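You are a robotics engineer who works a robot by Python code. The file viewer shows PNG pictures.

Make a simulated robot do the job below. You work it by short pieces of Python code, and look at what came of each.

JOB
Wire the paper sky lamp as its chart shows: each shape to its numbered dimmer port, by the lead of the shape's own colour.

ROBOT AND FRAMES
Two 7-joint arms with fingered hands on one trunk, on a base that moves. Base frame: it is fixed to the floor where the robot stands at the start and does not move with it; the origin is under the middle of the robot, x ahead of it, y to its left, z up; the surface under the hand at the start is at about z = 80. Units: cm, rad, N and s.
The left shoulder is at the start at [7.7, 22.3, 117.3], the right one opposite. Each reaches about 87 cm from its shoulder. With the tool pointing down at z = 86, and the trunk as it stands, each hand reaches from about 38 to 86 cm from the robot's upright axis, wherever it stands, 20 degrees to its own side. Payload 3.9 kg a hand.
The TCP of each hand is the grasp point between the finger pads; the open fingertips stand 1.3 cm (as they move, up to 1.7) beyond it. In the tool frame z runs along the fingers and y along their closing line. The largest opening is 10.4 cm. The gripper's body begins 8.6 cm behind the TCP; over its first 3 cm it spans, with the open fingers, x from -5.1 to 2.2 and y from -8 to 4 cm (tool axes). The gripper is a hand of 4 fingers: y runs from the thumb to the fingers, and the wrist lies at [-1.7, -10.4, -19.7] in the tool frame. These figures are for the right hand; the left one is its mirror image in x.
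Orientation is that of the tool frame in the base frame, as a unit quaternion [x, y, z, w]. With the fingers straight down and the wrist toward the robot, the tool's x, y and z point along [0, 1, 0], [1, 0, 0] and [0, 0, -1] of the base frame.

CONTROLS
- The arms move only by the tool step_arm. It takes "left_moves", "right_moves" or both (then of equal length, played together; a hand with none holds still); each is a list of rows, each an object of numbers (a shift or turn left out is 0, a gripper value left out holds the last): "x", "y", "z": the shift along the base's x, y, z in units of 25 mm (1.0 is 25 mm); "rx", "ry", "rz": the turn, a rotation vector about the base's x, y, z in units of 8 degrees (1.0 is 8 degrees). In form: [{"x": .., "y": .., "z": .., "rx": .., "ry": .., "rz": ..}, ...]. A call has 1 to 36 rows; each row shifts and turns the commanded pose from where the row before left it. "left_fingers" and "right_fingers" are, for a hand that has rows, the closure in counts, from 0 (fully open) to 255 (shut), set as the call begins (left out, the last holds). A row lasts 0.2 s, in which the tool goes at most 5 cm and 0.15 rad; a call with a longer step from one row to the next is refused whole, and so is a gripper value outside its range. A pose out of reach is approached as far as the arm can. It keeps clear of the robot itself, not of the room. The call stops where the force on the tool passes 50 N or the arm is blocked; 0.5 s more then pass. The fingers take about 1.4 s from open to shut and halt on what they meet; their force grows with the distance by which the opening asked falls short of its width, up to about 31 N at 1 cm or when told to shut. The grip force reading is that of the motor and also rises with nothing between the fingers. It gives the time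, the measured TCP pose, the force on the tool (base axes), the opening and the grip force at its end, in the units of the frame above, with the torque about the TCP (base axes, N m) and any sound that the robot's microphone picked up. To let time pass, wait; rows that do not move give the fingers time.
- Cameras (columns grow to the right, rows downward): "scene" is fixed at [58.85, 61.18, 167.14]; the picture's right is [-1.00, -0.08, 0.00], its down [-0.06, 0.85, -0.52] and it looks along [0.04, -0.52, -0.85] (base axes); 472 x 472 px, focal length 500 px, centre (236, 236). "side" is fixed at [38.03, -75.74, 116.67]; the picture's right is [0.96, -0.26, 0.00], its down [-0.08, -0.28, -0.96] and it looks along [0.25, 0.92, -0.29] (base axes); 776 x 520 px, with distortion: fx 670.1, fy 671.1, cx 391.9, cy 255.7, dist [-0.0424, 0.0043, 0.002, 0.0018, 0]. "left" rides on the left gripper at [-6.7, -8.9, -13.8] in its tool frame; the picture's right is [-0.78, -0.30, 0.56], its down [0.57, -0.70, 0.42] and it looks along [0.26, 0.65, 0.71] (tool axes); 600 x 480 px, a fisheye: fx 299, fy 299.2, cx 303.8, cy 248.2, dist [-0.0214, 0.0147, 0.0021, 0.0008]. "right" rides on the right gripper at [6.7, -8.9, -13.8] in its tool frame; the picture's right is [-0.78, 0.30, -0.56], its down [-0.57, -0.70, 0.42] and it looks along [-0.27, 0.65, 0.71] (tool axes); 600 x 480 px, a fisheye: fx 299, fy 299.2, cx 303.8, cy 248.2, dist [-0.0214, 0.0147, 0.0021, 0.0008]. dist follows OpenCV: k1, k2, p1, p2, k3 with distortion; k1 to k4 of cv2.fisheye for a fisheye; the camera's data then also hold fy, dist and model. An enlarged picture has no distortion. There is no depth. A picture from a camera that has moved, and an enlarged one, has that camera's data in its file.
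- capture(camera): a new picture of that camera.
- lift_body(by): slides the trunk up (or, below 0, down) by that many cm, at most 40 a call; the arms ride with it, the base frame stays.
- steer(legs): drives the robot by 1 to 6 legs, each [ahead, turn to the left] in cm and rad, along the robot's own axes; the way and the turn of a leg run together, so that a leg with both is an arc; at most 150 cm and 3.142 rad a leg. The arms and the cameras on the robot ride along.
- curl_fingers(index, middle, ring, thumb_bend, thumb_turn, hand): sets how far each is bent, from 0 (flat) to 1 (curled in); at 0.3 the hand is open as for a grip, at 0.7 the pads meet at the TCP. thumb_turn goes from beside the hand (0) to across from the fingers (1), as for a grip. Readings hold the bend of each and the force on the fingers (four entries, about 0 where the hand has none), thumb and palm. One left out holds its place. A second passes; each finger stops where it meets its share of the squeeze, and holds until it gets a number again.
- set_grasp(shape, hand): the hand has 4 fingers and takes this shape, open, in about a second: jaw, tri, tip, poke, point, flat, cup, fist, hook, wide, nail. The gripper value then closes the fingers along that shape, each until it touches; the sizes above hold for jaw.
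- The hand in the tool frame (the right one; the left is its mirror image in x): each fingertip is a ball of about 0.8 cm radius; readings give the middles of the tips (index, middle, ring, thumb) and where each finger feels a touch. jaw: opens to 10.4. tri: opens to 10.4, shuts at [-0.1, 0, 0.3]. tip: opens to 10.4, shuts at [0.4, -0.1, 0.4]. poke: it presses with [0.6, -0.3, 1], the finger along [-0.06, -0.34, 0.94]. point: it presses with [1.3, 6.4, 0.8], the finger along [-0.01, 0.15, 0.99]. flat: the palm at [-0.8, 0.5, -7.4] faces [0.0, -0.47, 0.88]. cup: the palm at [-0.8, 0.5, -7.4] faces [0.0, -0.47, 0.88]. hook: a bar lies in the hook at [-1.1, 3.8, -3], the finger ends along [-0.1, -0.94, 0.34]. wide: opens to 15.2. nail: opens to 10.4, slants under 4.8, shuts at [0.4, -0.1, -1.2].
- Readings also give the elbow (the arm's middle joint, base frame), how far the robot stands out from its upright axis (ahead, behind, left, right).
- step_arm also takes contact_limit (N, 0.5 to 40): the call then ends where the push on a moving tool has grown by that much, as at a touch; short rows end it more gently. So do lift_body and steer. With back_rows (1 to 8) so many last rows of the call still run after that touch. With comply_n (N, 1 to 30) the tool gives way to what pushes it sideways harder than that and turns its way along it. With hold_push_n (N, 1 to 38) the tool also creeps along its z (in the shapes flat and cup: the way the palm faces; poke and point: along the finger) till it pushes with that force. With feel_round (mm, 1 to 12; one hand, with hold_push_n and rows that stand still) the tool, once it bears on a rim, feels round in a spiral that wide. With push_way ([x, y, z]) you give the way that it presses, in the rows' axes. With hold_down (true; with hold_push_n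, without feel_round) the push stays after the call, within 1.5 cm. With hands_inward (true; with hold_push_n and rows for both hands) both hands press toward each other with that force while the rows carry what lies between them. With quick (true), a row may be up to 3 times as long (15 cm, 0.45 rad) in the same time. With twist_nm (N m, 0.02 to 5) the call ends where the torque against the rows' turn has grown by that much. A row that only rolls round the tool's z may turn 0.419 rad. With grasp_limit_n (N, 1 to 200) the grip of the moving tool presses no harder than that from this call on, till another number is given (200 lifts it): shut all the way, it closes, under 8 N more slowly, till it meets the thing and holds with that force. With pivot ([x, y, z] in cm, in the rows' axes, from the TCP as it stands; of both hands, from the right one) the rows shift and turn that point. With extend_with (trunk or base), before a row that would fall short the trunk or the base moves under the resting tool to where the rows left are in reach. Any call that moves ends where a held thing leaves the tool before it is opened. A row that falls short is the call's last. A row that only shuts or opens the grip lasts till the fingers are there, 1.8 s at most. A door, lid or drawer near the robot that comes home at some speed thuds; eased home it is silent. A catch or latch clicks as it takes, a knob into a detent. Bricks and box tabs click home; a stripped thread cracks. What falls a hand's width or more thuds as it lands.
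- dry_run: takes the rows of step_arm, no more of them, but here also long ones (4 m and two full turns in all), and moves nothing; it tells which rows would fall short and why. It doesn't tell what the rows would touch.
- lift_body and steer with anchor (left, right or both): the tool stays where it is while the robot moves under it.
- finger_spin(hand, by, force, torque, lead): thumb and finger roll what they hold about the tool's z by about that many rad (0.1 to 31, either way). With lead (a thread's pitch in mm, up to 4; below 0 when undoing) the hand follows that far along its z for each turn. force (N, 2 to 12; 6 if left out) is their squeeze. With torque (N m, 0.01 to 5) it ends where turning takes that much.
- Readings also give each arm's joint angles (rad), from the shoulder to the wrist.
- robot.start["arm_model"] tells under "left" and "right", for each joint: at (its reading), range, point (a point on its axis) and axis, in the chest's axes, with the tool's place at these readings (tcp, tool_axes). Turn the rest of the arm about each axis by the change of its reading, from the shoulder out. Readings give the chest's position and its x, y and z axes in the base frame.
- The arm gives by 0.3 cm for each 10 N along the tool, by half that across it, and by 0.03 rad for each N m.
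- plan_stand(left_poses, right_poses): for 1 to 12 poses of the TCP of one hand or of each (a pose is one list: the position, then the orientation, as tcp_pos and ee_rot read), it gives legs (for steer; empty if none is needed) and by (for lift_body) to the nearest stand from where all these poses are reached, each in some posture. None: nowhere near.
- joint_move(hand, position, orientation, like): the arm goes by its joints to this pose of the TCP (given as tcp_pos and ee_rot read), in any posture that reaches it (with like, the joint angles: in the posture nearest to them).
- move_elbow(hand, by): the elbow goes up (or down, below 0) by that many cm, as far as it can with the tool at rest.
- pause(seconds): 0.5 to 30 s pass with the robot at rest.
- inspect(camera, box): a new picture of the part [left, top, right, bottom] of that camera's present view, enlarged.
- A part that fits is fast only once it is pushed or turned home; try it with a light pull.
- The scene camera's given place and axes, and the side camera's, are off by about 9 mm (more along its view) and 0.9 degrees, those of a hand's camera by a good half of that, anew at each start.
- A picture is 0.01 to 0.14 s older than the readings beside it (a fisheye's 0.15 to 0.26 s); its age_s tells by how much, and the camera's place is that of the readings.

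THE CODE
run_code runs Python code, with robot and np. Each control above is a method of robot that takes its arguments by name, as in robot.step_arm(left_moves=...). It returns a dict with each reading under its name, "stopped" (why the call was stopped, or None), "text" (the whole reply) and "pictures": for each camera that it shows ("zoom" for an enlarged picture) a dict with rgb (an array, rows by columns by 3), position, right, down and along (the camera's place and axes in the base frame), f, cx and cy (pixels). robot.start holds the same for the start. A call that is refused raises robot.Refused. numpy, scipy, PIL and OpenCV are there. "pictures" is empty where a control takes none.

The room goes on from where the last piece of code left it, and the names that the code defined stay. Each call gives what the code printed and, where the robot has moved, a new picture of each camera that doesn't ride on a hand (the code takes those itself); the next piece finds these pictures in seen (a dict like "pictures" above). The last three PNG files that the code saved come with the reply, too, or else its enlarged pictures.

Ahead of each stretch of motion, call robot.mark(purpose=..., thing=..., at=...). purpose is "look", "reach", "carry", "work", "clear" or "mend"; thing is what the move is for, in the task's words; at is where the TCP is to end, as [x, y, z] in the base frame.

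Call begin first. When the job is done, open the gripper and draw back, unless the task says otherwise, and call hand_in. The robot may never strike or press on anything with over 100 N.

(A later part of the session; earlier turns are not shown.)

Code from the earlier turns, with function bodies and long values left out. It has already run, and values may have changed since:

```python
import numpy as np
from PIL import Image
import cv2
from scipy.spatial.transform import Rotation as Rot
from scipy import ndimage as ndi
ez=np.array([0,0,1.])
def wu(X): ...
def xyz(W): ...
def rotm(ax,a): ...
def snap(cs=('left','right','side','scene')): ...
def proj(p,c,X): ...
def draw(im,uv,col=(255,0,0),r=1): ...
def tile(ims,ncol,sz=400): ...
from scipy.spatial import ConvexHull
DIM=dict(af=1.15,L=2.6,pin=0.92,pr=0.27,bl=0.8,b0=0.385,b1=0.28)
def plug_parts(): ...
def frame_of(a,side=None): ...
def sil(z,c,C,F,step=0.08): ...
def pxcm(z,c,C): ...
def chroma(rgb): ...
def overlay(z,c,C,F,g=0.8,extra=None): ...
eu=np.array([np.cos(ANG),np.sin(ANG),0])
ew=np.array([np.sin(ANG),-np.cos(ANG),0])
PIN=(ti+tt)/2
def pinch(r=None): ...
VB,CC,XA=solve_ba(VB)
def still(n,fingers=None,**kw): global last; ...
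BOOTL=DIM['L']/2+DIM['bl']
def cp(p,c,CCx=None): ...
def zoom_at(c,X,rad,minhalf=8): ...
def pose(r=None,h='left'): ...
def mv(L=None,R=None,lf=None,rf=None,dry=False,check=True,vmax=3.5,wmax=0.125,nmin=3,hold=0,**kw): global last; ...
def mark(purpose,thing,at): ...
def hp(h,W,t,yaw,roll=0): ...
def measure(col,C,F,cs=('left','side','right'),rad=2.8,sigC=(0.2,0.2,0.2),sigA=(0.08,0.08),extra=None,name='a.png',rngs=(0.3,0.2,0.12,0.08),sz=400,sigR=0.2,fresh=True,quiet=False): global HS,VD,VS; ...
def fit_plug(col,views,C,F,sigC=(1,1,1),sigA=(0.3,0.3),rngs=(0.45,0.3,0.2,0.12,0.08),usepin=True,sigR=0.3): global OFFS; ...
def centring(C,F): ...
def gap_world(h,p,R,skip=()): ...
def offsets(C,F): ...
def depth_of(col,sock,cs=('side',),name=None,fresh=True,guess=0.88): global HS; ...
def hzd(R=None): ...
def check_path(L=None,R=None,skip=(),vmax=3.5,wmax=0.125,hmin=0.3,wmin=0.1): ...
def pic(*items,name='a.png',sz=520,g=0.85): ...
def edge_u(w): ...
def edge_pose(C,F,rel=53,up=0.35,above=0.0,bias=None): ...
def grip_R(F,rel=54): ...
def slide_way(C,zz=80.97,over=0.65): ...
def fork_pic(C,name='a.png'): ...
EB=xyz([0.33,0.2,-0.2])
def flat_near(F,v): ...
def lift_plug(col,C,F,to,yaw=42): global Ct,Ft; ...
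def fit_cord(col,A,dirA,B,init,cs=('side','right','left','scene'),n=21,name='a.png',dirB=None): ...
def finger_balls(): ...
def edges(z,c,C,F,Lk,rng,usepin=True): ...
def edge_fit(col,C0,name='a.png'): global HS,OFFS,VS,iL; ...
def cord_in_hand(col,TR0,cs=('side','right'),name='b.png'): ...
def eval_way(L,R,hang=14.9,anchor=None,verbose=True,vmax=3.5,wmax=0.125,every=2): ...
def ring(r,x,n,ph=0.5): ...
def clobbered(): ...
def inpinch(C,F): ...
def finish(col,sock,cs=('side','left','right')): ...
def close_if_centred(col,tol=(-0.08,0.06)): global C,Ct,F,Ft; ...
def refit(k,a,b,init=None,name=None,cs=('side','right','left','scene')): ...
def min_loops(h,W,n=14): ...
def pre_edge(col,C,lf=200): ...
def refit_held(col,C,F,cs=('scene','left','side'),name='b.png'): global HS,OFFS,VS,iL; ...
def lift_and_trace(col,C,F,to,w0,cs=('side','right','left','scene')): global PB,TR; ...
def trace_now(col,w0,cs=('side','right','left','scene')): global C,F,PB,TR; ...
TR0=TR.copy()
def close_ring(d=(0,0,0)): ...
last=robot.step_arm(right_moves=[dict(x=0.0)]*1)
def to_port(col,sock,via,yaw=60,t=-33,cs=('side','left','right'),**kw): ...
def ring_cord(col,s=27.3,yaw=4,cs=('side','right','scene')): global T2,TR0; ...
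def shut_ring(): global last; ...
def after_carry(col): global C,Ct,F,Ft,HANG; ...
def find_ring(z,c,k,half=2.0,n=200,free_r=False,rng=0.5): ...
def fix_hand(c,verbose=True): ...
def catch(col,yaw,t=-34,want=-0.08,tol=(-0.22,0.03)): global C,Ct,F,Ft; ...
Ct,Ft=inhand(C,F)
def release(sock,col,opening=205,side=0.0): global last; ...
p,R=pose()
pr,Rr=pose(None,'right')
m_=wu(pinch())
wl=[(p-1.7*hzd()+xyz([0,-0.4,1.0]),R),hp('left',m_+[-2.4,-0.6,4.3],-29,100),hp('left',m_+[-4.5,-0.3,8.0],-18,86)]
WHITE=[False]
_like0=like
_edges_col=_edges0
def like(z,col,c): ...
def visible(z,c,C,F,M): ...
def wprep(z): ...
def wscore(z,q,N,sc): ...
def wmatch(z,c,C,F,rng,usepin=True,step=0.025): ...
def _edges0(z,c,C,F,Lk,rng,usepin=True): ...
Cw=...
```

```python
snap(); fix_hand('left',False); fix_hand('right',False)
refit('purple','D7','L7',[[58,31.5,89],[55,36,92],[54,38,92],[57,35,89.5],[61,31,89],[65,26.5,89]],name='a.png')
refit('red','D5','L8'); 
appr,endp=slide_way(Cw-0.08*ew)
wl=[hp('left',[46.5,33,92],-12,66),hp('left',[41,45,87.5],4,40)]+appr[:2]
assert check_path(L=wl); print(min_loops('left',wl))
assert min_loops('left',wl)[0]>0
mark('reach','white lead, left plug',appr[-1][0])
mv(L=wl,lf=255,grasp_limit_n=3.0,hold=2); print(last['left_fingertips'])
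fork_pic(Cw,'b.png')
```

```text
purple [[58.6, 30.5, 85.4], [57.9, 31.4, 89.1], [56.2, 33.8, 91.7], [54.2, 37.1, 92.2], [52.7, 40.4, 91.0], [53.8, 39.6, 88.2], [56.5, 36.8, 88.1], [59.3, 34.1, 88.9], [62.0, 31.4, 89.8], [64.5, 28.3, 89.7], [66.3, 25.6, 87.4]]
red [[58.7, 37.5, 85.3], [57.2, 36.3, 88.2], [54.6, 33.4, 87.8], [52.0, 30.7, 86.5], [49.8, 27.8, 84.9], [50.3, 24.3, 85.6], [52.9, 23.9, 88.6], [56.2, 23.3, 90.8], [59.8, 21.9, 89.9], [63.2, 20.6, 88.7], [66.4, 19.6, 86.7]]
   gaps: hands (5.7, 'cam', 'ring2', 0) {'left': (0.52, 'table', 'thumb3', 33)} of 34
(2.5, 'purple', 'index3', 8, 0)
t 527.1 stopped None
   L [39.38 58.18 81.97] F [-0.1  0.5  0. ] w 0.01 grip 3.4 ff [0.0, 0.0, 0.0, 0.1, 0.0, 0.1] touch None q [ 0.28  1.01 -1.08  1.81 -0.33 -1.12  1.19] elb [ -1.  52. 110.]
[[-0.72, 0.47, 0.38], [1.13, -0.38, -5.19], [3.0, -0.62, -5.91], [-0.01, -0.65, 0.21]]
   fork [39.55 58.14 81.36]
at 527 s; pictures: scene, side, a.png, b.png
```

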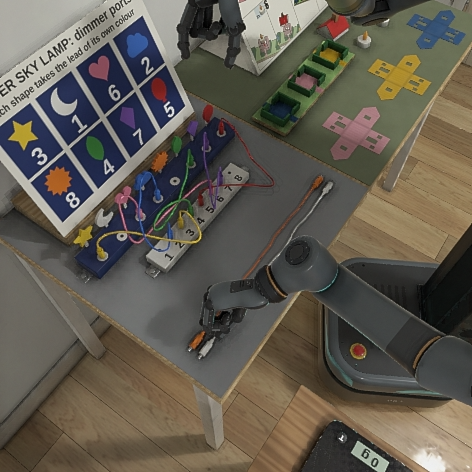

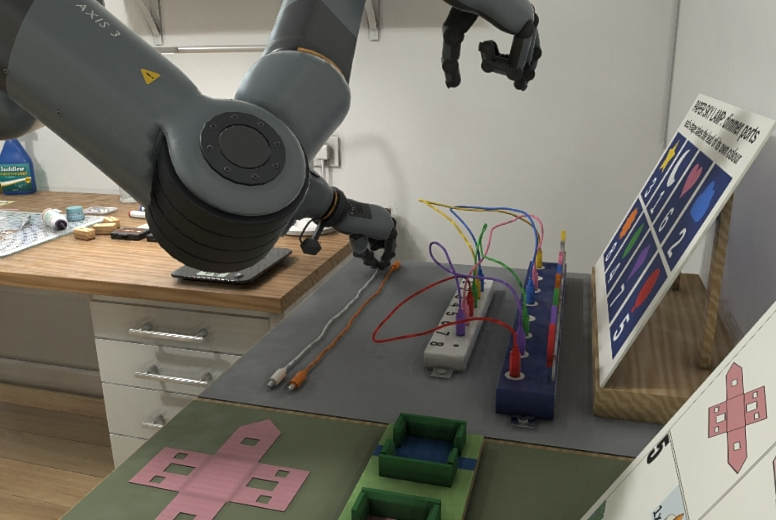

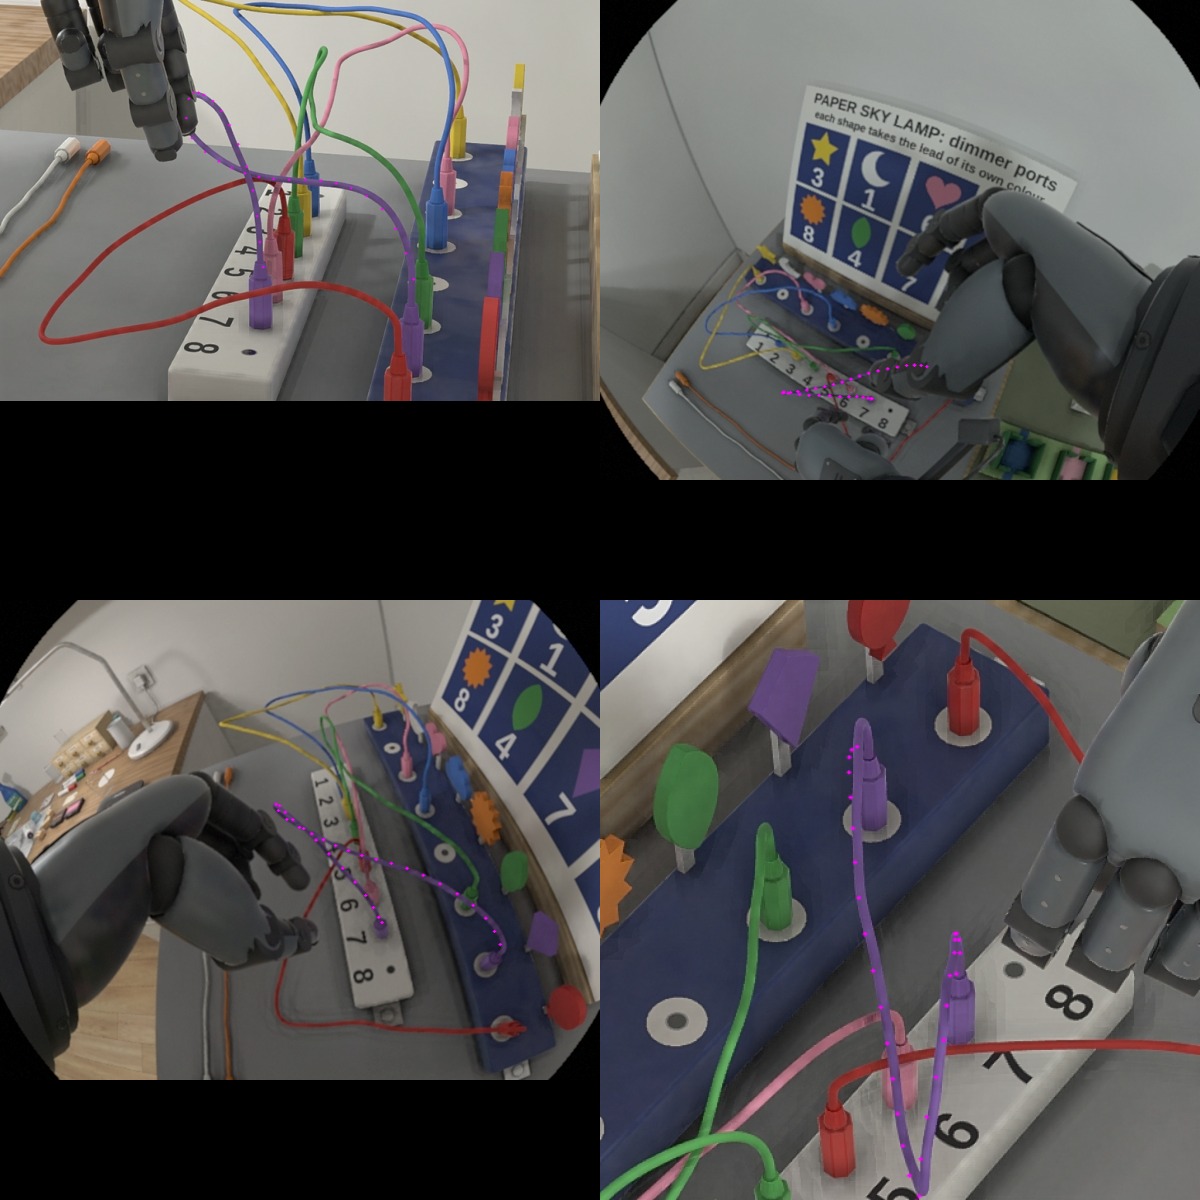

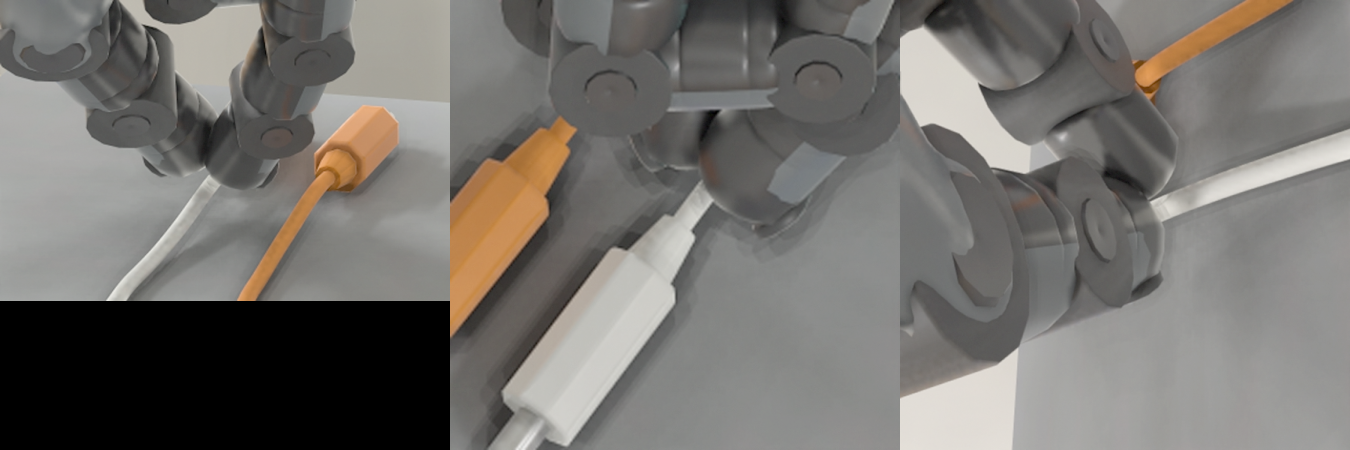

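```python
def do_slide(col,C,zz=80.95,over=0.66,R=None,speed=1.6):
    appr,endp=slide_way(C,zz,over); W=wu(C)
    d=edge_u(W[0])-W[1]+2; wl=[appr[2][:2]+(2.0,),endp+(max(4,d/speed),)]
    if R is not None: assert check_path(L=wl,R=R,wmin=-1,hmin=1.5)
    mark('work',col+' plug to the table edge',endp[0])
    mv(L=wl,R=R,rf=None if R is None else 175,hold=2)
    return measure(col,xyz([W[0],68.95,80.08]),frame_of(eu*np.cos(.13)-ez*np.sin(.13)+0.05*ew),cs=('scene',),sigC=(.4,.3,.05),sigA=(0.03,0.1),rad=3.5,rngs=(0.7,0.4,0.3,0.2,0.12,0.08),sz=500)
wr=[hp('right',[51,31,109],34,20),hp('right',[43,33.5,103],40,15),hp('right',[39.6,37,97],44,12)]
print(min_loops('right',wr))
C,F=do_slide('white',Cw-0.06*ew,R=wr)
```

```text
(11.9, 'purple', 'index2', 13, 13)
   gaps: hands (11.9, 'wrist', 'thumb3', 21) {'left': (0.15, 'table', 'thumb3', 8), 'right': (16.08, 'table', 'ring1', 21)} of 22
t 529.8 stopped None
   L [39.49 66.29 81.59] F [-0.3  0.   0.3] w 0.01 grip 3.4 ff [0.0, 0.0, 0.0, 0.0, 0.0, 0.0] touch None q [ 0.33  1.06 -1.04  1.64 -0.27 -0.92  1.2 ] elb [ -1.  53. 112.]
   R [39.69 36.41 97.03] F [ 0.4  0.4 -0.3] w 3.36 grip 0.2 ff [0.1, 0.0, 0.0, 0.0, 0.0, 0.0] touch None q [ 0.3   0.29 -1.2   2.09 -0.34 -1.48  2.18] elb [ 37. -10. 100.]
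plug [39.69  68.763 80.105] axis [ 0.095  0.986 -0.135] [('scene', 125, 0.005, 0.0)]
at 530 s; pictures: scene, side, a.png
```

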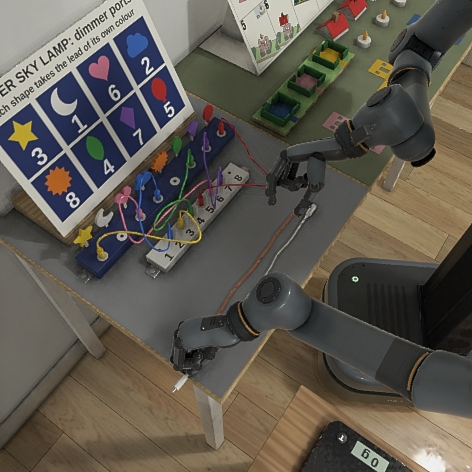

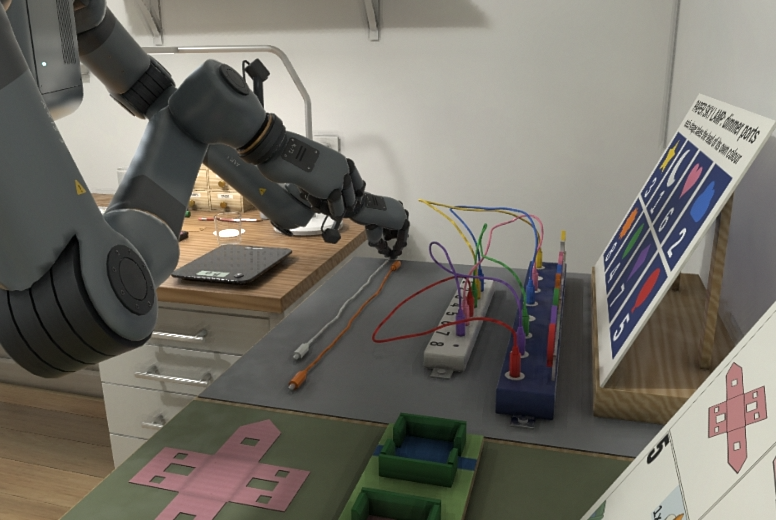

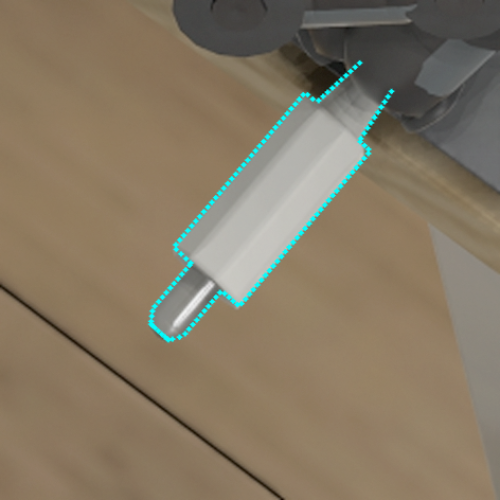

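```python
def pre_edge(col,C,lf=200,push=0.0):
    p,R=pose()
    if push>0.1:
        mv(L=[(p+push*eu,R)],nmin=1,check=False); C=C+push*eu; p,R=pose()
    Fe=frame_of(eu*np.cos(.5)-ez*np.sin(.5)); Ce=C+xyz([0.05,0.0,-0.95])
    tg=edge_pose(Ce,Fe,rel=55,above=0.8,bias=EB)
    mark('reach',col+' lead, left plug',edge_pose(Ce,Fe,rel=55,bias=EB)[0])
    mv(L=[(p+[0,0,0.35],R,2),(tg[0]*0.7+p*0.3+[0,0,0.4],tg[1],2),tg+(1.5,)],lf=lf,hold=3)
    return edge_fit(col,Ce)
C,F=pre_edge('white',C,push=0.42); print(wu(flat_near(F,ew)[:,1]))
```

```text
t 530.7 stopped None
   L [39.24 66.63 81.54] F [-0.   0.7  0.7] w 0.01 grip 2.9 ff [0.0, 0.0, 0.0, 0.0, 0.0, 0.0] touch None q [ 0.33  1.06 -1.04  1.63 -0.27 -0.92  1.2 ] elb [ -1.  53. 112.]
   off left [-0.246 -0.077 -0.05 ]
t 533.8 stopped None
   L [39.51 69.26 80.67] F [-0.1  0.1  0.3] w 2.2 grip 0.1 ff [0.1, 0.0, 0.1, 0.1, 0.0, 0.1] touch None q [ 0.32  1.16 -1.01  1.52 -0.23 -0.48  1.17] elb [ -2.  54. 114.]
plug [39.149 69.1   79.432] axis [ 0.042  0.944 -0.327] [('scene', 53, 0.006, 0.01), ('left', 25, 0.011, 0.19), ('side', 29, 0.02, 0.01)]
   plug from pinch: outward 0.73, toward index -0.28, down 0.01; skew 2.2 tilt 45.6 | bias [0.02 0.22 0.09]
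   by reading: outward 0.56, toward index -0.74, down -0.04
roll [('scene', 22.5, 0.0, 0.0), ('left', 10.8, 0.95, 0.005), ('side', 33.6, 0.79, 0.027)] -> turn -11.3
[0.963 0.049 0.264]
at 534 s; pictures: scene, side, a.png
```

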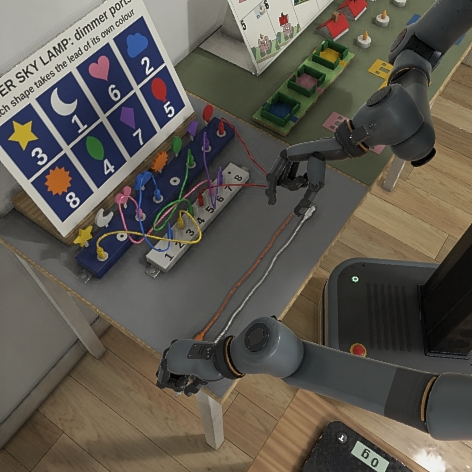

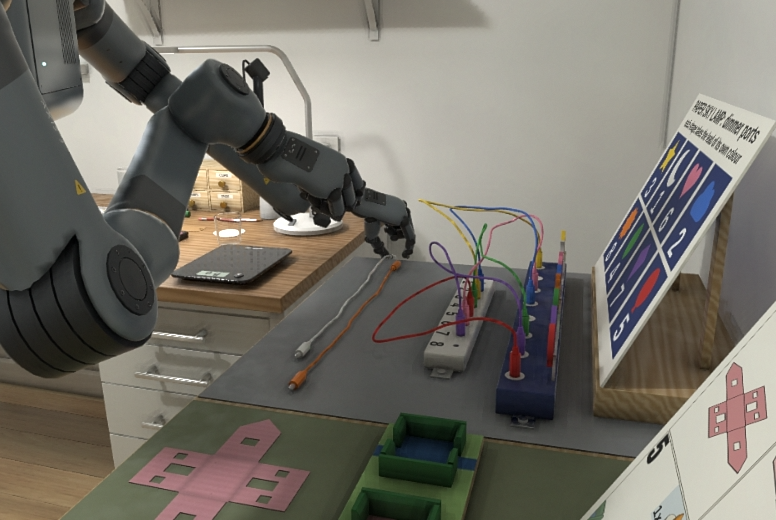

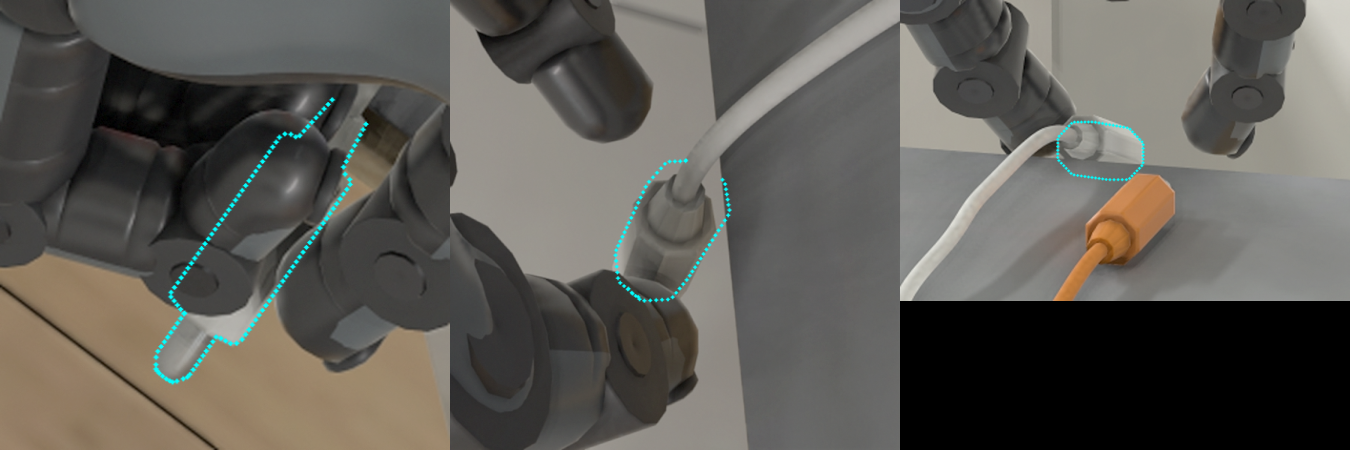

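```python
def wsearch(C0,F0,vs,sigC,sigA,free,n=500,iters=3,seed=0):
    """random search for the white plug's pose; free = how far each view may be off (cm)"""
    rs=np.random.RandomState(seed)
    def score(C,F):
        t=0;ds=[]
        for z,c in vs:
            M,N,K,uv,d,sc,s=wmatch(z,c,C,F,free.get(c,0.03),step=0.05 if free.get(c,0.03)>0.1 else 0.03); t+=s*min(len(M),60)/60; ds.append((c,len(M),round(s,2),d.round(2).tolist()))
        return t,ds
    best=score(C0,F0)+(C0,F0); sC,sA=np.array(sigC,float),np.array(sigA,float)
    for it in range(iters):
        Cb,Fb=best[2:]
        for k in range(n//iters):
            C=Cb+xyz(rs.randn(3)*sC); F=Fb@Rot.from_rotvec([0,*(rs.randn(2)*sA)]).as_matrix(); s=score(C,F)
            if s[0]>best[0]: best=s+(C,F)
        sC*=0.45; sA*=0.45
    print('   search',round(best[0],2),wu(best[2]).round(2),wu(best[3][:,0]).round(2),best[1]); return best[2],best[3]
vs=VS; Cs,Fs=wsearch(C,F,vs,(.1,.08,.15),(.06,.06),{'left':0.4},n=450)
HS={'left':0.2}; C,F,info,E=fit_plug('white',vs,Cs,Fs,sigC=(.06,.06,.06),sigA=(.03,.03),sigR=0.15,rngs=(0.4,0.15,0.1,0.08)); print(wu(C),wu(F[:,0]),info,np.round(inpinch(C,F),2))
Image.fromarray(tile([overlay(z,c,C+o_,F,0.7) for (z,c),o_ in zip(vs,OFFS)],3,450)).save('a.png')
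def stretch(im,lo=2,hi=99.5):
    a,b=np.percentile(im,[lo,hi]); return np.clip((im.astype(float)-a)/(b-a)*255,0,255).astype(np.uint8)
Image.fromarray(tile([stretch(zoom_at(c,C,1.8)['rgb'],15) for c in ('left','side')],2,600)).save('b.png')
```

```text
search 1.41 [39.14 69.08 79.54] [ 0.04  0.93 -0.37] [('scene', 102, 0.44, [0.0, 0.03]), ('left', 34, 0.8, [-0.2, 0.25]), ('side', 37, 0.84, [0.0, 0.03])]
[39.126 69.112 79.502] [ 0.049  0.934 -0.353] [('scene', 54, 0.006, 0.01), ('left', 29, 0.023, 0.27), ('side', 33, 0.021, 0.01)] [ 0.57 -0.58  0.18]
at 534 s; pictures: a.png, b.png
```

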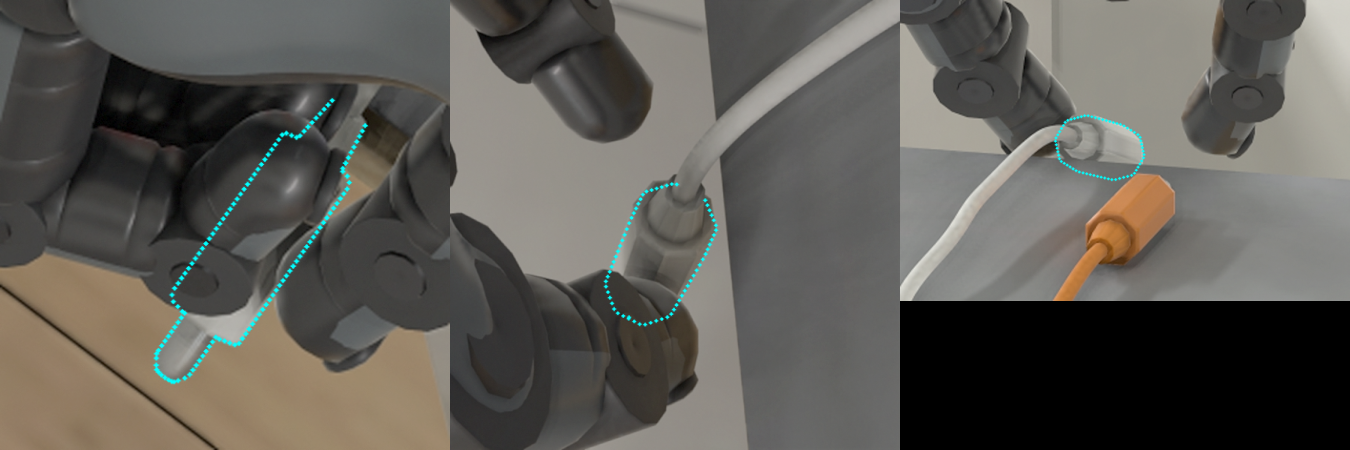

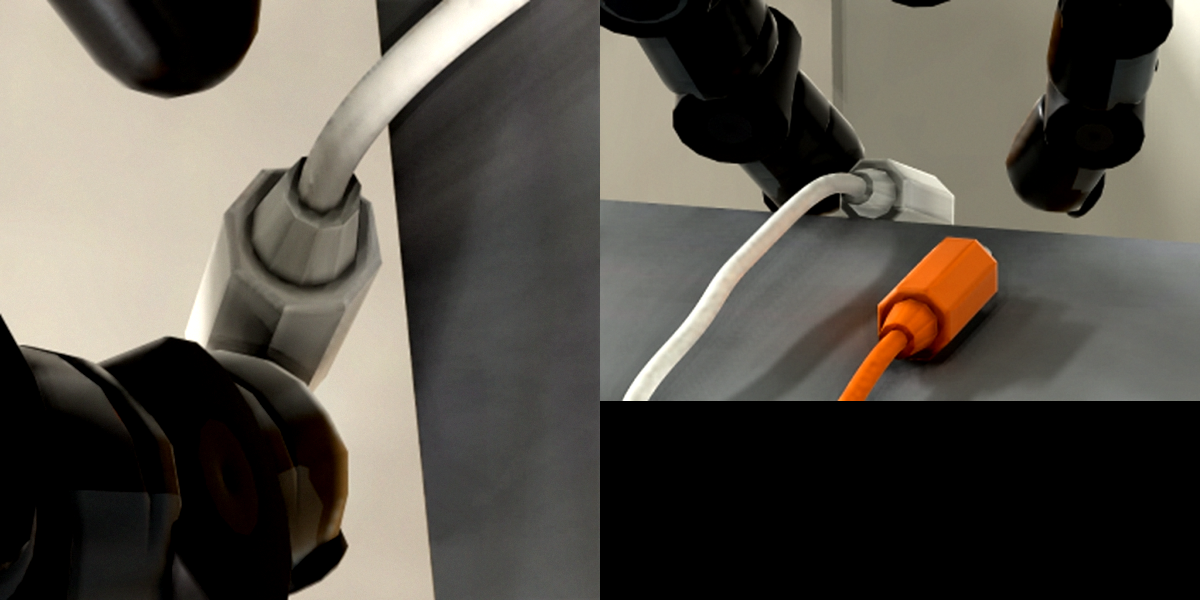

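```python
def wmodel(z,c,C,F,step=0.08):
    """outline plus the visible facet lines of the plug"""
    M,N,K=sil(z,c,C,F); o,_=cp(z,c); oc=F.T@(o-C); h=DIM['L']/2; rc=DIM['af']/2/np.cos(np.pi/8); V=ring(rc,-h,8); sc=pxcm(z,c,C)
    an=(np.arange(8)+1)*np.pi/4; fn=np.c_[np.zeros(8),np.cos(an),np.sin(an)]; dv=oc/np.linalg.norm(oc); vis=(fn@dv-DIM['af']/2/np.linalg.norm(oc))>0.12
    segs=[]
    for i in range(8):
        if vis[i] and dv[0]<-0.15: segs.append((V[i],V[(i+1)%8]))
        if vis[i] and vis[i-1]: segs.append((V[i],V[i]+[2*h,0,0]))
    bu=proj(z,c,C+plug_parts()[1]@F.T); bp=bu[ConvexHull(bu).vertices].astype(np.float32); M2=[];N2=[]
    for a,b in segs:
        ua,ub=proj(z,c,C+np.array([a,b])@F.T); e=ub-ua; l=np.linalg.norm(e)
        if l<0.15*sc: continue
        n=np.array([e[1],-e[0]])/l; m=max(1,int(round(l/sc/step/(1.5 if abs(a[0]-b[0])>1 else 1))))
        for t in (np.arange(m)+0.5)/m:
            q=ua+e*t
            if dv[0]<0 and cv2.pointPolygonTest(bp,(float(q[0]),float(q[1])),True)>-0.04*sc: continue
            M2.append(a+(b-a)*t); N2.append(n)
    if M2: M,N,K=np.vstack([M,M2]),np.vstack([N,N2]),np.r_[K,-np.ones(len(M2),int)]
    return M,N,K
def wmatch(z,c,C,F,rng,usepin=True,step=0.025):
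    M,N,K=wmodel(z,c,C,F); ok=visible(z,c,C,F,M); M,N,K=M[ok],N[ok],K[ok]; sc=pxcm(z,c,C)
    if len(M)<8: return M,N,K,None,np.zeros(2),sc,0
    uv=proj(z,c,C+M@F.T); g1=np.arange(-rng,rng+1e-6,step); D=np.stack(np.meshgrid(g1,g1),-1).reshape(-1,2)
    g=wscore(z,uv[None]+D[:,None]*sc,np.broadcast_to(N,(len(D),)+N.shape),sc); s=np.tanh(g/0.07).mean(1)-0.03*(np.linalg.norm(D,axis=1)/max(rng,0.2))**2
    return M,N,K,uv,D[s.argmax()],sc,float(s.max())
def wscore(z,q,N,sc):
    Lg,Ch,Lu=wprep(z); dl=max(1.3,0.022*sc); S=lambda I,o:ndi.map_coordinates(I,[q[...,1]+N[...,1]*o,q[...,0]+N[...,0]*o],order=1,mode='nearest')
    g=np.sqrt(sum((S(Lg[...,k],-dl)-S(Lg[...,k],dl))**2 for k in range(3))/3)
    return g*(S(Ch,-0.07*sc)<0.13)*np.clip((S(Lu,-0.07*sc)-45)/20,0,1)
def wfit(C0,F0,vs,free,sigC=(.1,.1,.1),sigA=(.05,.05),rolls=(-17,-11,-6,0,6,11,17,22),name='a.png',extra=None,n=150,sz=450):
    global HS,VS
    def tot(C,F): return sum((lambda r:r[6]*min(len(r[0]),70)/70)(wmatch(z,c,C,F,free.get(c,0.06),step=0.04 if free.get(c,0.06)>0.1 else 0.03)) for z,c in vs)
    sc=[(tot(C0,F0@rotm(np.array([1.,0,0]),np.radians(r))),r) for r in rolls]; print('   rolls',[(r,round(s,2)) for s,r in sc]); F0=F0@rotm(np.array([1.,0,0]),np.radians(max(sc)[1]))
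    if n: C0,F0=wsearch(C0,F0,vs,sigC,sigA,free,n=n)
    HS={c:max(0.02,v/2) for c,v in free.items()}
    C,F,info,E=fit_plug('white',vs,C0,F0,sigC=(.08,.08,.08),sigA=(.04,.04),sigR=0.08,rngs=(max(0.14,max(list(free.values())+[0])),0.14,0.1,0.08)); VS=vs
    print('plug',wu(C),'axis',wu(F[:,0]),info)
    ims=[]
    for (z,c),o_ in zip(vs,OFFS):
        im=stretch(z['rgb'],12); M,N,K=wmodel(z,c,C+o_,F,0.12); draw(im,proj(z,c,C+o_+M[visible(z,c,C+o_,F,M)]@F.T),(0,255,255),2)
        if extra is not None: draw(im,proj(z,c,extra),(255,0,0),3)
        ims.append(im)
    if name: Image.fromarray(tile(ims,len(ims),sz if len(ims)<4 else 360)).save(name)
    return C,F
vs=[(zoom_at(c,C+0.2*F[:,0],2.3),c) for c in ('scene','left','side')]
C,F=wfit(C,F,vs,{'left':0.36},sigC=(.05,.05,.06),sigA=(.04,.04)); iL=1; print(np.round(inpinch(C,F),2),wu(flat_near(F,ew)[:,1]))
p,R=pose(); m=p+R@PIN+EB; do,dy,da,ow,y,a=offsets(C+OFFS[1],F); print('   by reading: outward %.2f, toward index %.2f, down %.2f'%((C-m)@ow,(C-m)@y,(C-m)@a))
```

```text
rolls [(-17, 1.35), (-11, 1.34), (-6, 1.35), (0, 1.45), (6, 1.42), (11, 1.52), (17, 1.55), (22, 1.52)]
   search 1.92 [39.14 69.17 79.54] [ 0.04  0.93 -0.37] [('scene', 168, 0.33, [0.03, 0.0]), ('left', 58, 0.89, [-0.11, 0.09]), ('side', 57, 0.77, [0.0, 0.03])]
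plug [39.123 69.137 79.504] axis [ 0.054  0.925 -0.376] [('scene', 63, 0.005, 0.01), ('left', 50, 0.007, 0.21), ('side', 52, 0.009, 0.01)]
[ 0.63 -0.44  0.27] [ 0.995 -0.017  0.101]
   by reading: outward 0.48, toward index -0.77, down -0.01
at 534 s; pictures: a.png
```

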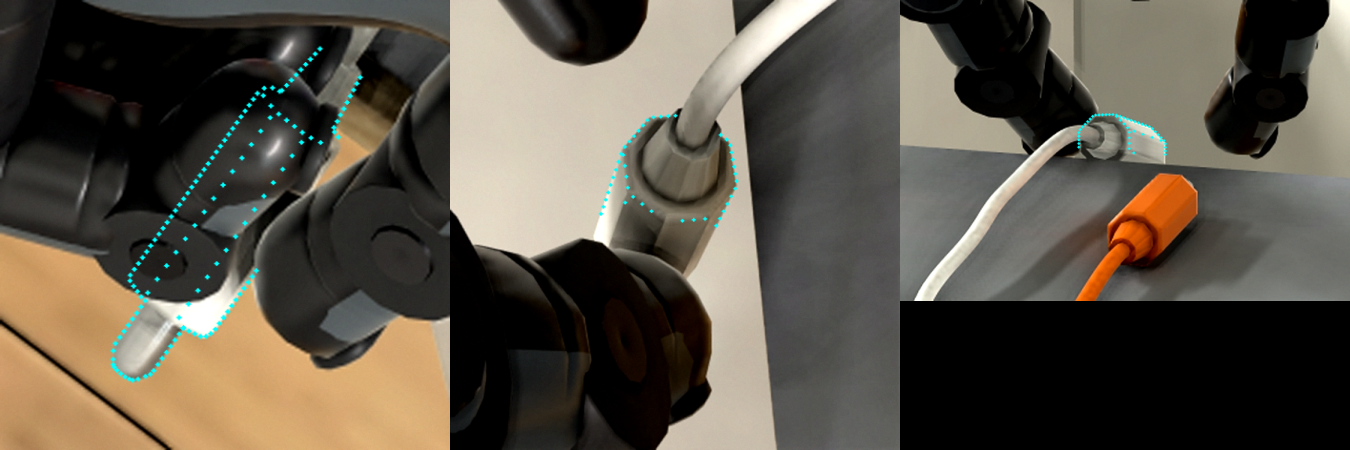

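```python
F=flat_near(F,ew); p,R=pose(); do,dy,da,ow,y_,a_=offsets(C+OFFS[iL],F); d=C-(p+R@PIN+EB)
m=p+R@PIN+ow*(0.7*do+0.3*(d@ow)+0.0)+(0.8*(d@y_)+0.2*dy)*y_+(d@a_-0.25)*a_
R2=grip_R(F,56); tg=(m-R2@PIN,R2); print(gap_world('left',*tg)[0])
mv(L=[(p*0.45+tg[0]*0.55+[0,0,0.15],R2),tg],nmin=3,hold=2)
snap(); vs=[(zoom_at(c,C+0.2*F[:,0],2.3),c) for c in ('scene','left','side')]
C,F=wfit(C,F,vs,{'left':0.36},rolls=(0,),n=0); print(np.round(inpinch(C,F),2))
p,R=pose(); m=p+R@PIN+EB; do,dy,da,ow,y_,a_=offsets(C+OFFS[1],F); print('   by reading: outward %.2f, toward index %.2f, down %.2f'%((C-m)@ow,(C-m)@y_,(C-m)@a_))
```

```text
(0.37, 'table', 'thumb3')
t 535.1 stopped None
   L [38.64 68.79 80.41] F [-0.1  0.6  1.5] w 2.19 grip 0.1 ff [0.0, 0.0, 0.1, 0.0, 1.9, 0.0] touch [None, None, None, [-0.58, -3.1, -0.9]] q [ 0.16  1.08 -0.86  1.49 -0.64 -0.49  1.38] elb [ -4.  52. 111.]
   rolls [(0, 1.43)]
plug [39.146 69.136 79.483] axis [ 0.054  0.929 -0.367] [('scene', 75, 0.004, 0.02), ('left', 54, 0.013, 0.21), ('side', 37, 0.016, 0.02)]
[0.14 0.34 0.83]
   by reading: outward 0.11, toward index 0.06, down 0.31
at 535 s; pictures: scene, side, a.png
```

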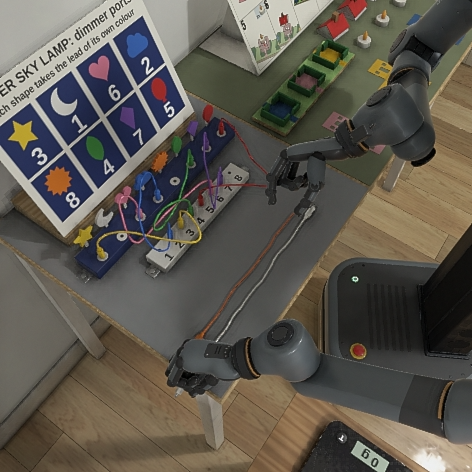

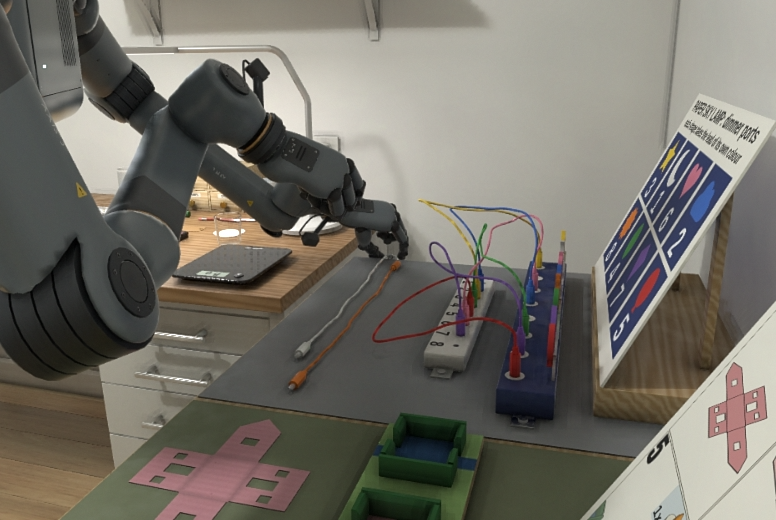

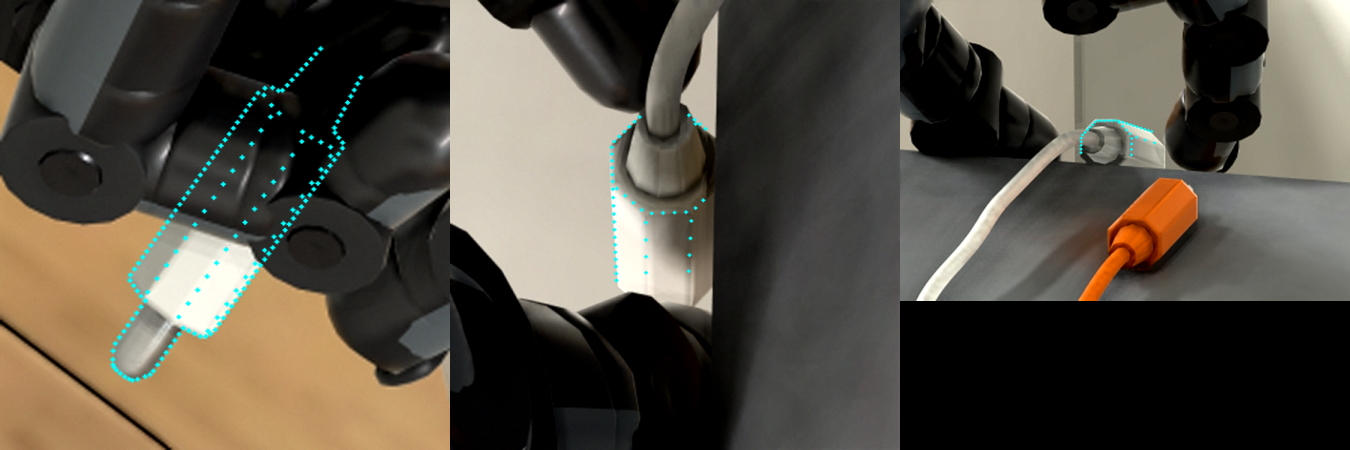

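```python
p,R=pose(); Fg=frame_of(F[:,0],np.cross(F[:,0],ez)*np.cos(.02)+ez*np.sin(.02)); Fg=Fg if Fg[:,1]@ew>0 else frame_of(F[:,0],-Fg[:,1]); print(wu(Fg[:,1]))
m=p+R@PIN+0.2*ow+0.25*a_+0.12*y_; R2=grip_R(Fg,58); tg=(m-R2@PIN,R2); print(gap_world('left',p,R)[0],gap_world('left',*tg)[0])
mv(L=[tg],nmin=2,hold=1,check=False)
snap(); vs=[(zoom_at(c,C+0.2*F[:,0],2.3),c) for c in ('scene','left','side')]
C,F=wfit(C,F,vs,{'left':0.36},rolls=(0,),n=0); print(np.round(inpinch(C,F),2))
p,R=pose(); m=p+R@PIN+EB; do,dy,da,ow,y_,a_=offsets(C+OFFS[1],F); print('   by reading: outward %.2f, toward index %.2f, down %.2f'%((C-m)@ow,(C-m)@y_,(C-m)@a_))
```

```text
[ 0.999 -0.05   0.019]
(0.52, 'table', 'thumb3') (0.48, 'table', 'thumb2')
t 536.3 stopped None
   L [38.92 68.9  80.14] F [-0.3  0.4  1.4] w 2.3 grip 0.1 ff [0.0, 0.1, 0.1, 0.0, 2.4, 0.1] touch [None, None, None, [-0.76, -3.03, -1.25]] q [ 0.22  1.09 -0.94  1.49 -0.56 -0.52  1.27] elb [ -3.  52. 112.]
   rolls [(0, 1.5)]
plug [39.142 69.134 79.487] axis [ 0.043  0.931 -0.364] [('scene', 77, 0.006, 0.01), ('left', 52, 0.018, 0.31), ('side', 46, 0.015, 0.01)]
[-0.19  0.18  0.45]
   by reading: outward -0.11, toward index -0.16, down 0.07
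at 536 s; pictures: scene, side, a.png
```

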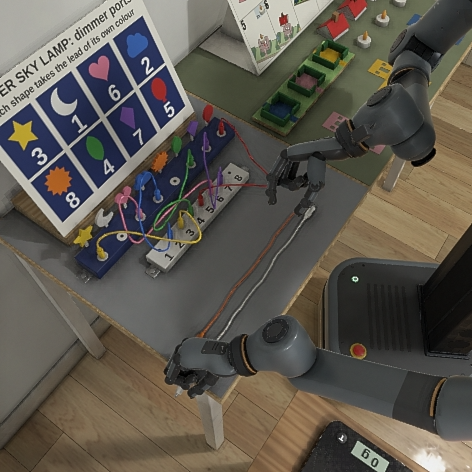

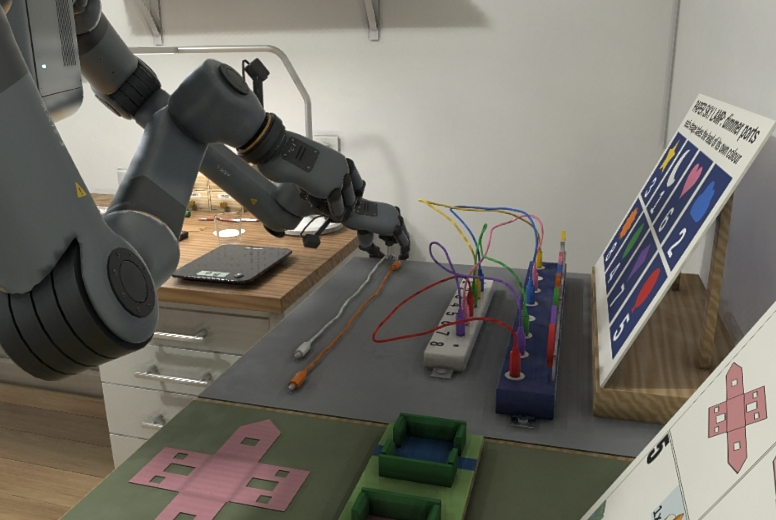

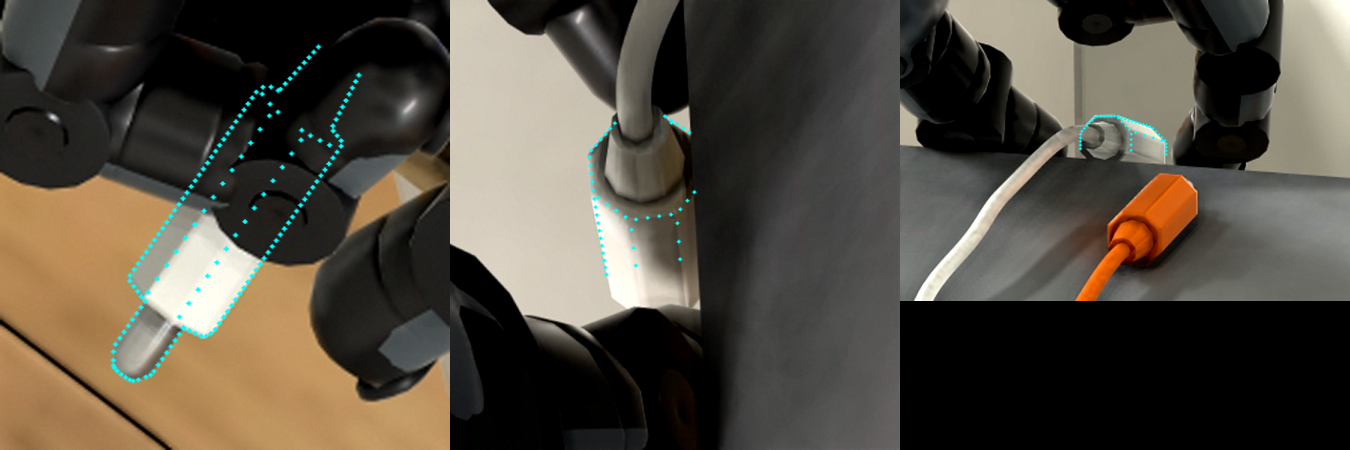

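```python
p,R=pose()
mv(L=[(p-0.13*ow+0.03*eu,R)],nmin=1,hold=0,check=False); still(2,fingers=255,grasp_limit_n=14); print(last['left_fingertips'])
snap(); do,dy,da,ow,y_,a_=offsets(C,F); C1=C-0.15*ow; vs=[(zoom_at(c,C+0.2*F[:,0],2.3),c) for c in ('scene','left','side')]
C,F=wfit(C1,F,vs,{'left':0.36},sigC=(.1,.08,.08),sigA=(.07,.05),rolls=(-15,-7,0,7,15),n=210); print(np.round(inpinch(C,F),2)); centring(C+OFFS[1],F)
```

```text
t 537.2 stopped None
   L [38.81 68.9  80.17] F [-0.  -0.4  1.5] w 2.3 grip 0.1 ff [0.0, 0.0, 0.0, 0.0, 1.5, 0.0] touch [None, None, None, [-0.75, -3.06, -1.28]] q [ 0.22  1.1  -0.94  1.49 -0.56 -0.52  1.27] elb [ -3.  53. 112.]
t 538.9 stopped None
   L [38.85 68.9  80.13] F [-0.3  0.3  0.6] w 0.66 grip 13.8 ff [12.2, 0.0, 0.0, 0.0, 12.1, 0.0] touch [[-0.48, 0.45, 0.32], None, None, [0.02, -0.63, 0.19]] q [ 0.22  1.09 -0.93  1.49 -0.56 -0.52  1.27] elb [ -3.  52. 112.]
   touch [[-0.48, 0.45, 0.32], None, None, [0.02, -0.63, 0.19]]
[[-0.63, 0.81, 0.38], [1.14, -0.41, -5.14], [2.94, -0.69, -6.12], [0.32, -1.18, 0.18]]
   rolls [(-15, 0.99), (-7, 0.96), (0, 1.03), (7, 1.05), (15, 1.04)]
   search 1.47 [39.17 69.09 79.67] [ 0.15  0.9  -0.41] [('scene', 154, 0.37, [-0.03, 0.03]), ('left', 43, 0.85, [-0.21, 0.09]), ('side', 35, 0.84, [0.0, 0.03])]
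plug [39.174 69.203 79.619] axis [ 0.168  0.905 -0.39 ] [('scene', 87, 0.009, 0.02), ('left', 38, 0.009, 0.24), ('side', 32, 0.015, 0.01)]
[-0.25  0.11  0.29]
   plug from pinch: outward -0.25, toward index 0.11, down 0.29; skew 6.4 tilt 58.8 | bias [0.16 0.15 0.11]
at 539 s; pictures: scene, side, a.png
```

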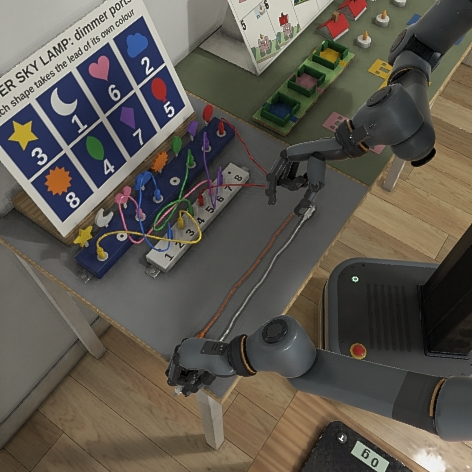

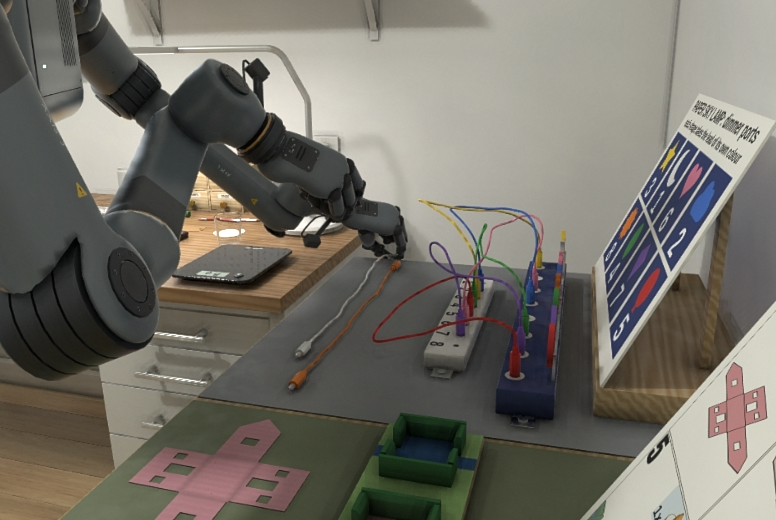

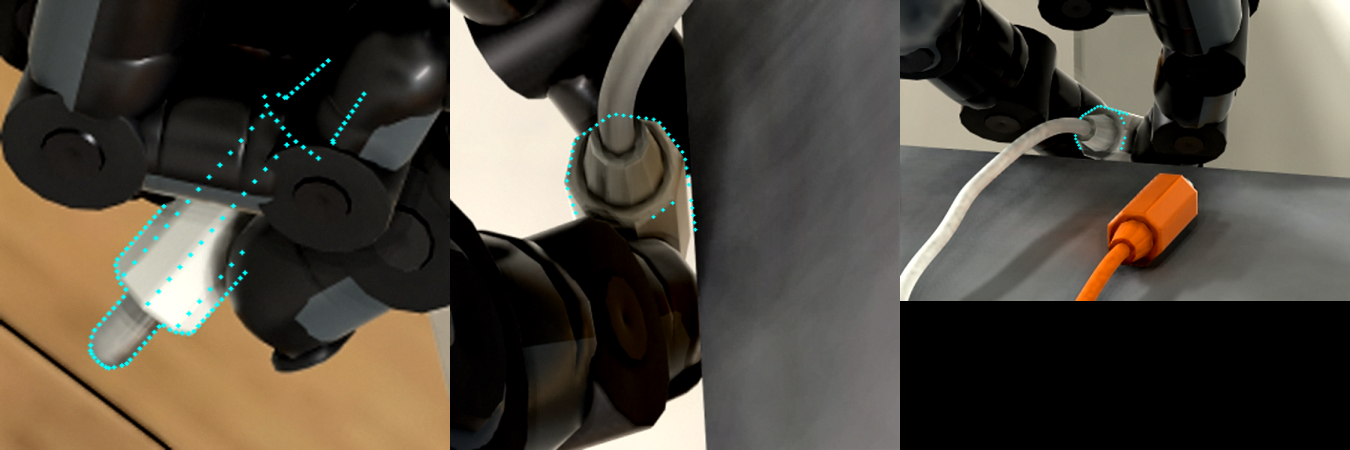

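```python
TRp=TR0.copy()
lift_plug('white',C,F,[39,60,101.7])
snap(); fix_hand('right',False); fix_hand('left',False); p,R=pose(); C,F=p+R@Ct,R@Ft
def like(z,col,c):
    WHITE[0]=(col=='white')
    if col=='white' and RIDGE[0]:
        im=cv2.GaussianBlur(z['rgb'].astype(np.float32),(0,0),0.8); l=np.log(im.mean(2)+8); k=cv2.getStructuringElement(cv2.MORPH_ELLIPSE,(15,15))
        th=l-cv2.morphologyEx(l,cv2.MORPH_OPEN,k); bh=cv2.morphologyEx(l,cv2.MORPH_CLOSE,k)-l
        return np.clip(np.maximum(th/0.22,bh/0.16*(im.mean(2)>105)),0,1)*(np.linalg.norm(chroma(im),axis=2)<0.08)*(im.mean(2)>80)
    return _like0(z,col,c)
RIDGE=[True]
TR=fit_cord('white',C-F[:,0]*BOOTL,-F[:,0],xyz([39.45,34.3,80.9]),[xyz(w[1:4]+[2.1,0,0]) for w in TRp[5:57:4]]); print(TR[::4].round(1)); RIDGE[0]=False
```

```text
gaps: hands (15.1, 'cam', 'thumb3', 9) {'left': (0.67, 'table', 'thumb2', 0)} of 32
t 542.9 stopped None
   L [ 38.75  60.31 104.32] F [ 0.2 -0.  -0.3] w 0.73 grip 14.2 ff [13.9, 0.0, 0.1, 0.0, 13.9, 0.0] touch [[-0.55, 0.44, 0.23], None, None, [-0.25, -0.61, 0.26]] q [ 0.55  1.84 -0.84  2.21  1.25 -0.63  1.53] elb [ -7.  54. 134.]
[[  0.   39.1  60.2 106.2]
 [  2.7  39.8  58.6 107.9]
 [  5.4  40.3  56.2 107.1]
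 [  8.   40.6  54.5 105.1]
 [ 10.6  40.8  53.2 102.9]
 [ 13.3  41.   52.  100.5]
 [ 15.9  41.   50.7  98.2]
 [ 18.5  40.8  49.4  96. ]
 [ 21.2  40.6  48.   93.7]
 [ 23.8  40.4  46.7  91.5]
 [ 26.4  40.6  45.2  89.3]
 [ 29.1  40.5  43.2  87.6]
 [ 31.7  40.3  41.3  85.8]
 [ 34.4  40.   39.2  84.1]
 [ 37.1  39.9  37.   82.8]
 [ 39.7  39.8  34.6  81.5]]
at 543 s; pictures: scene, side, a.png
```

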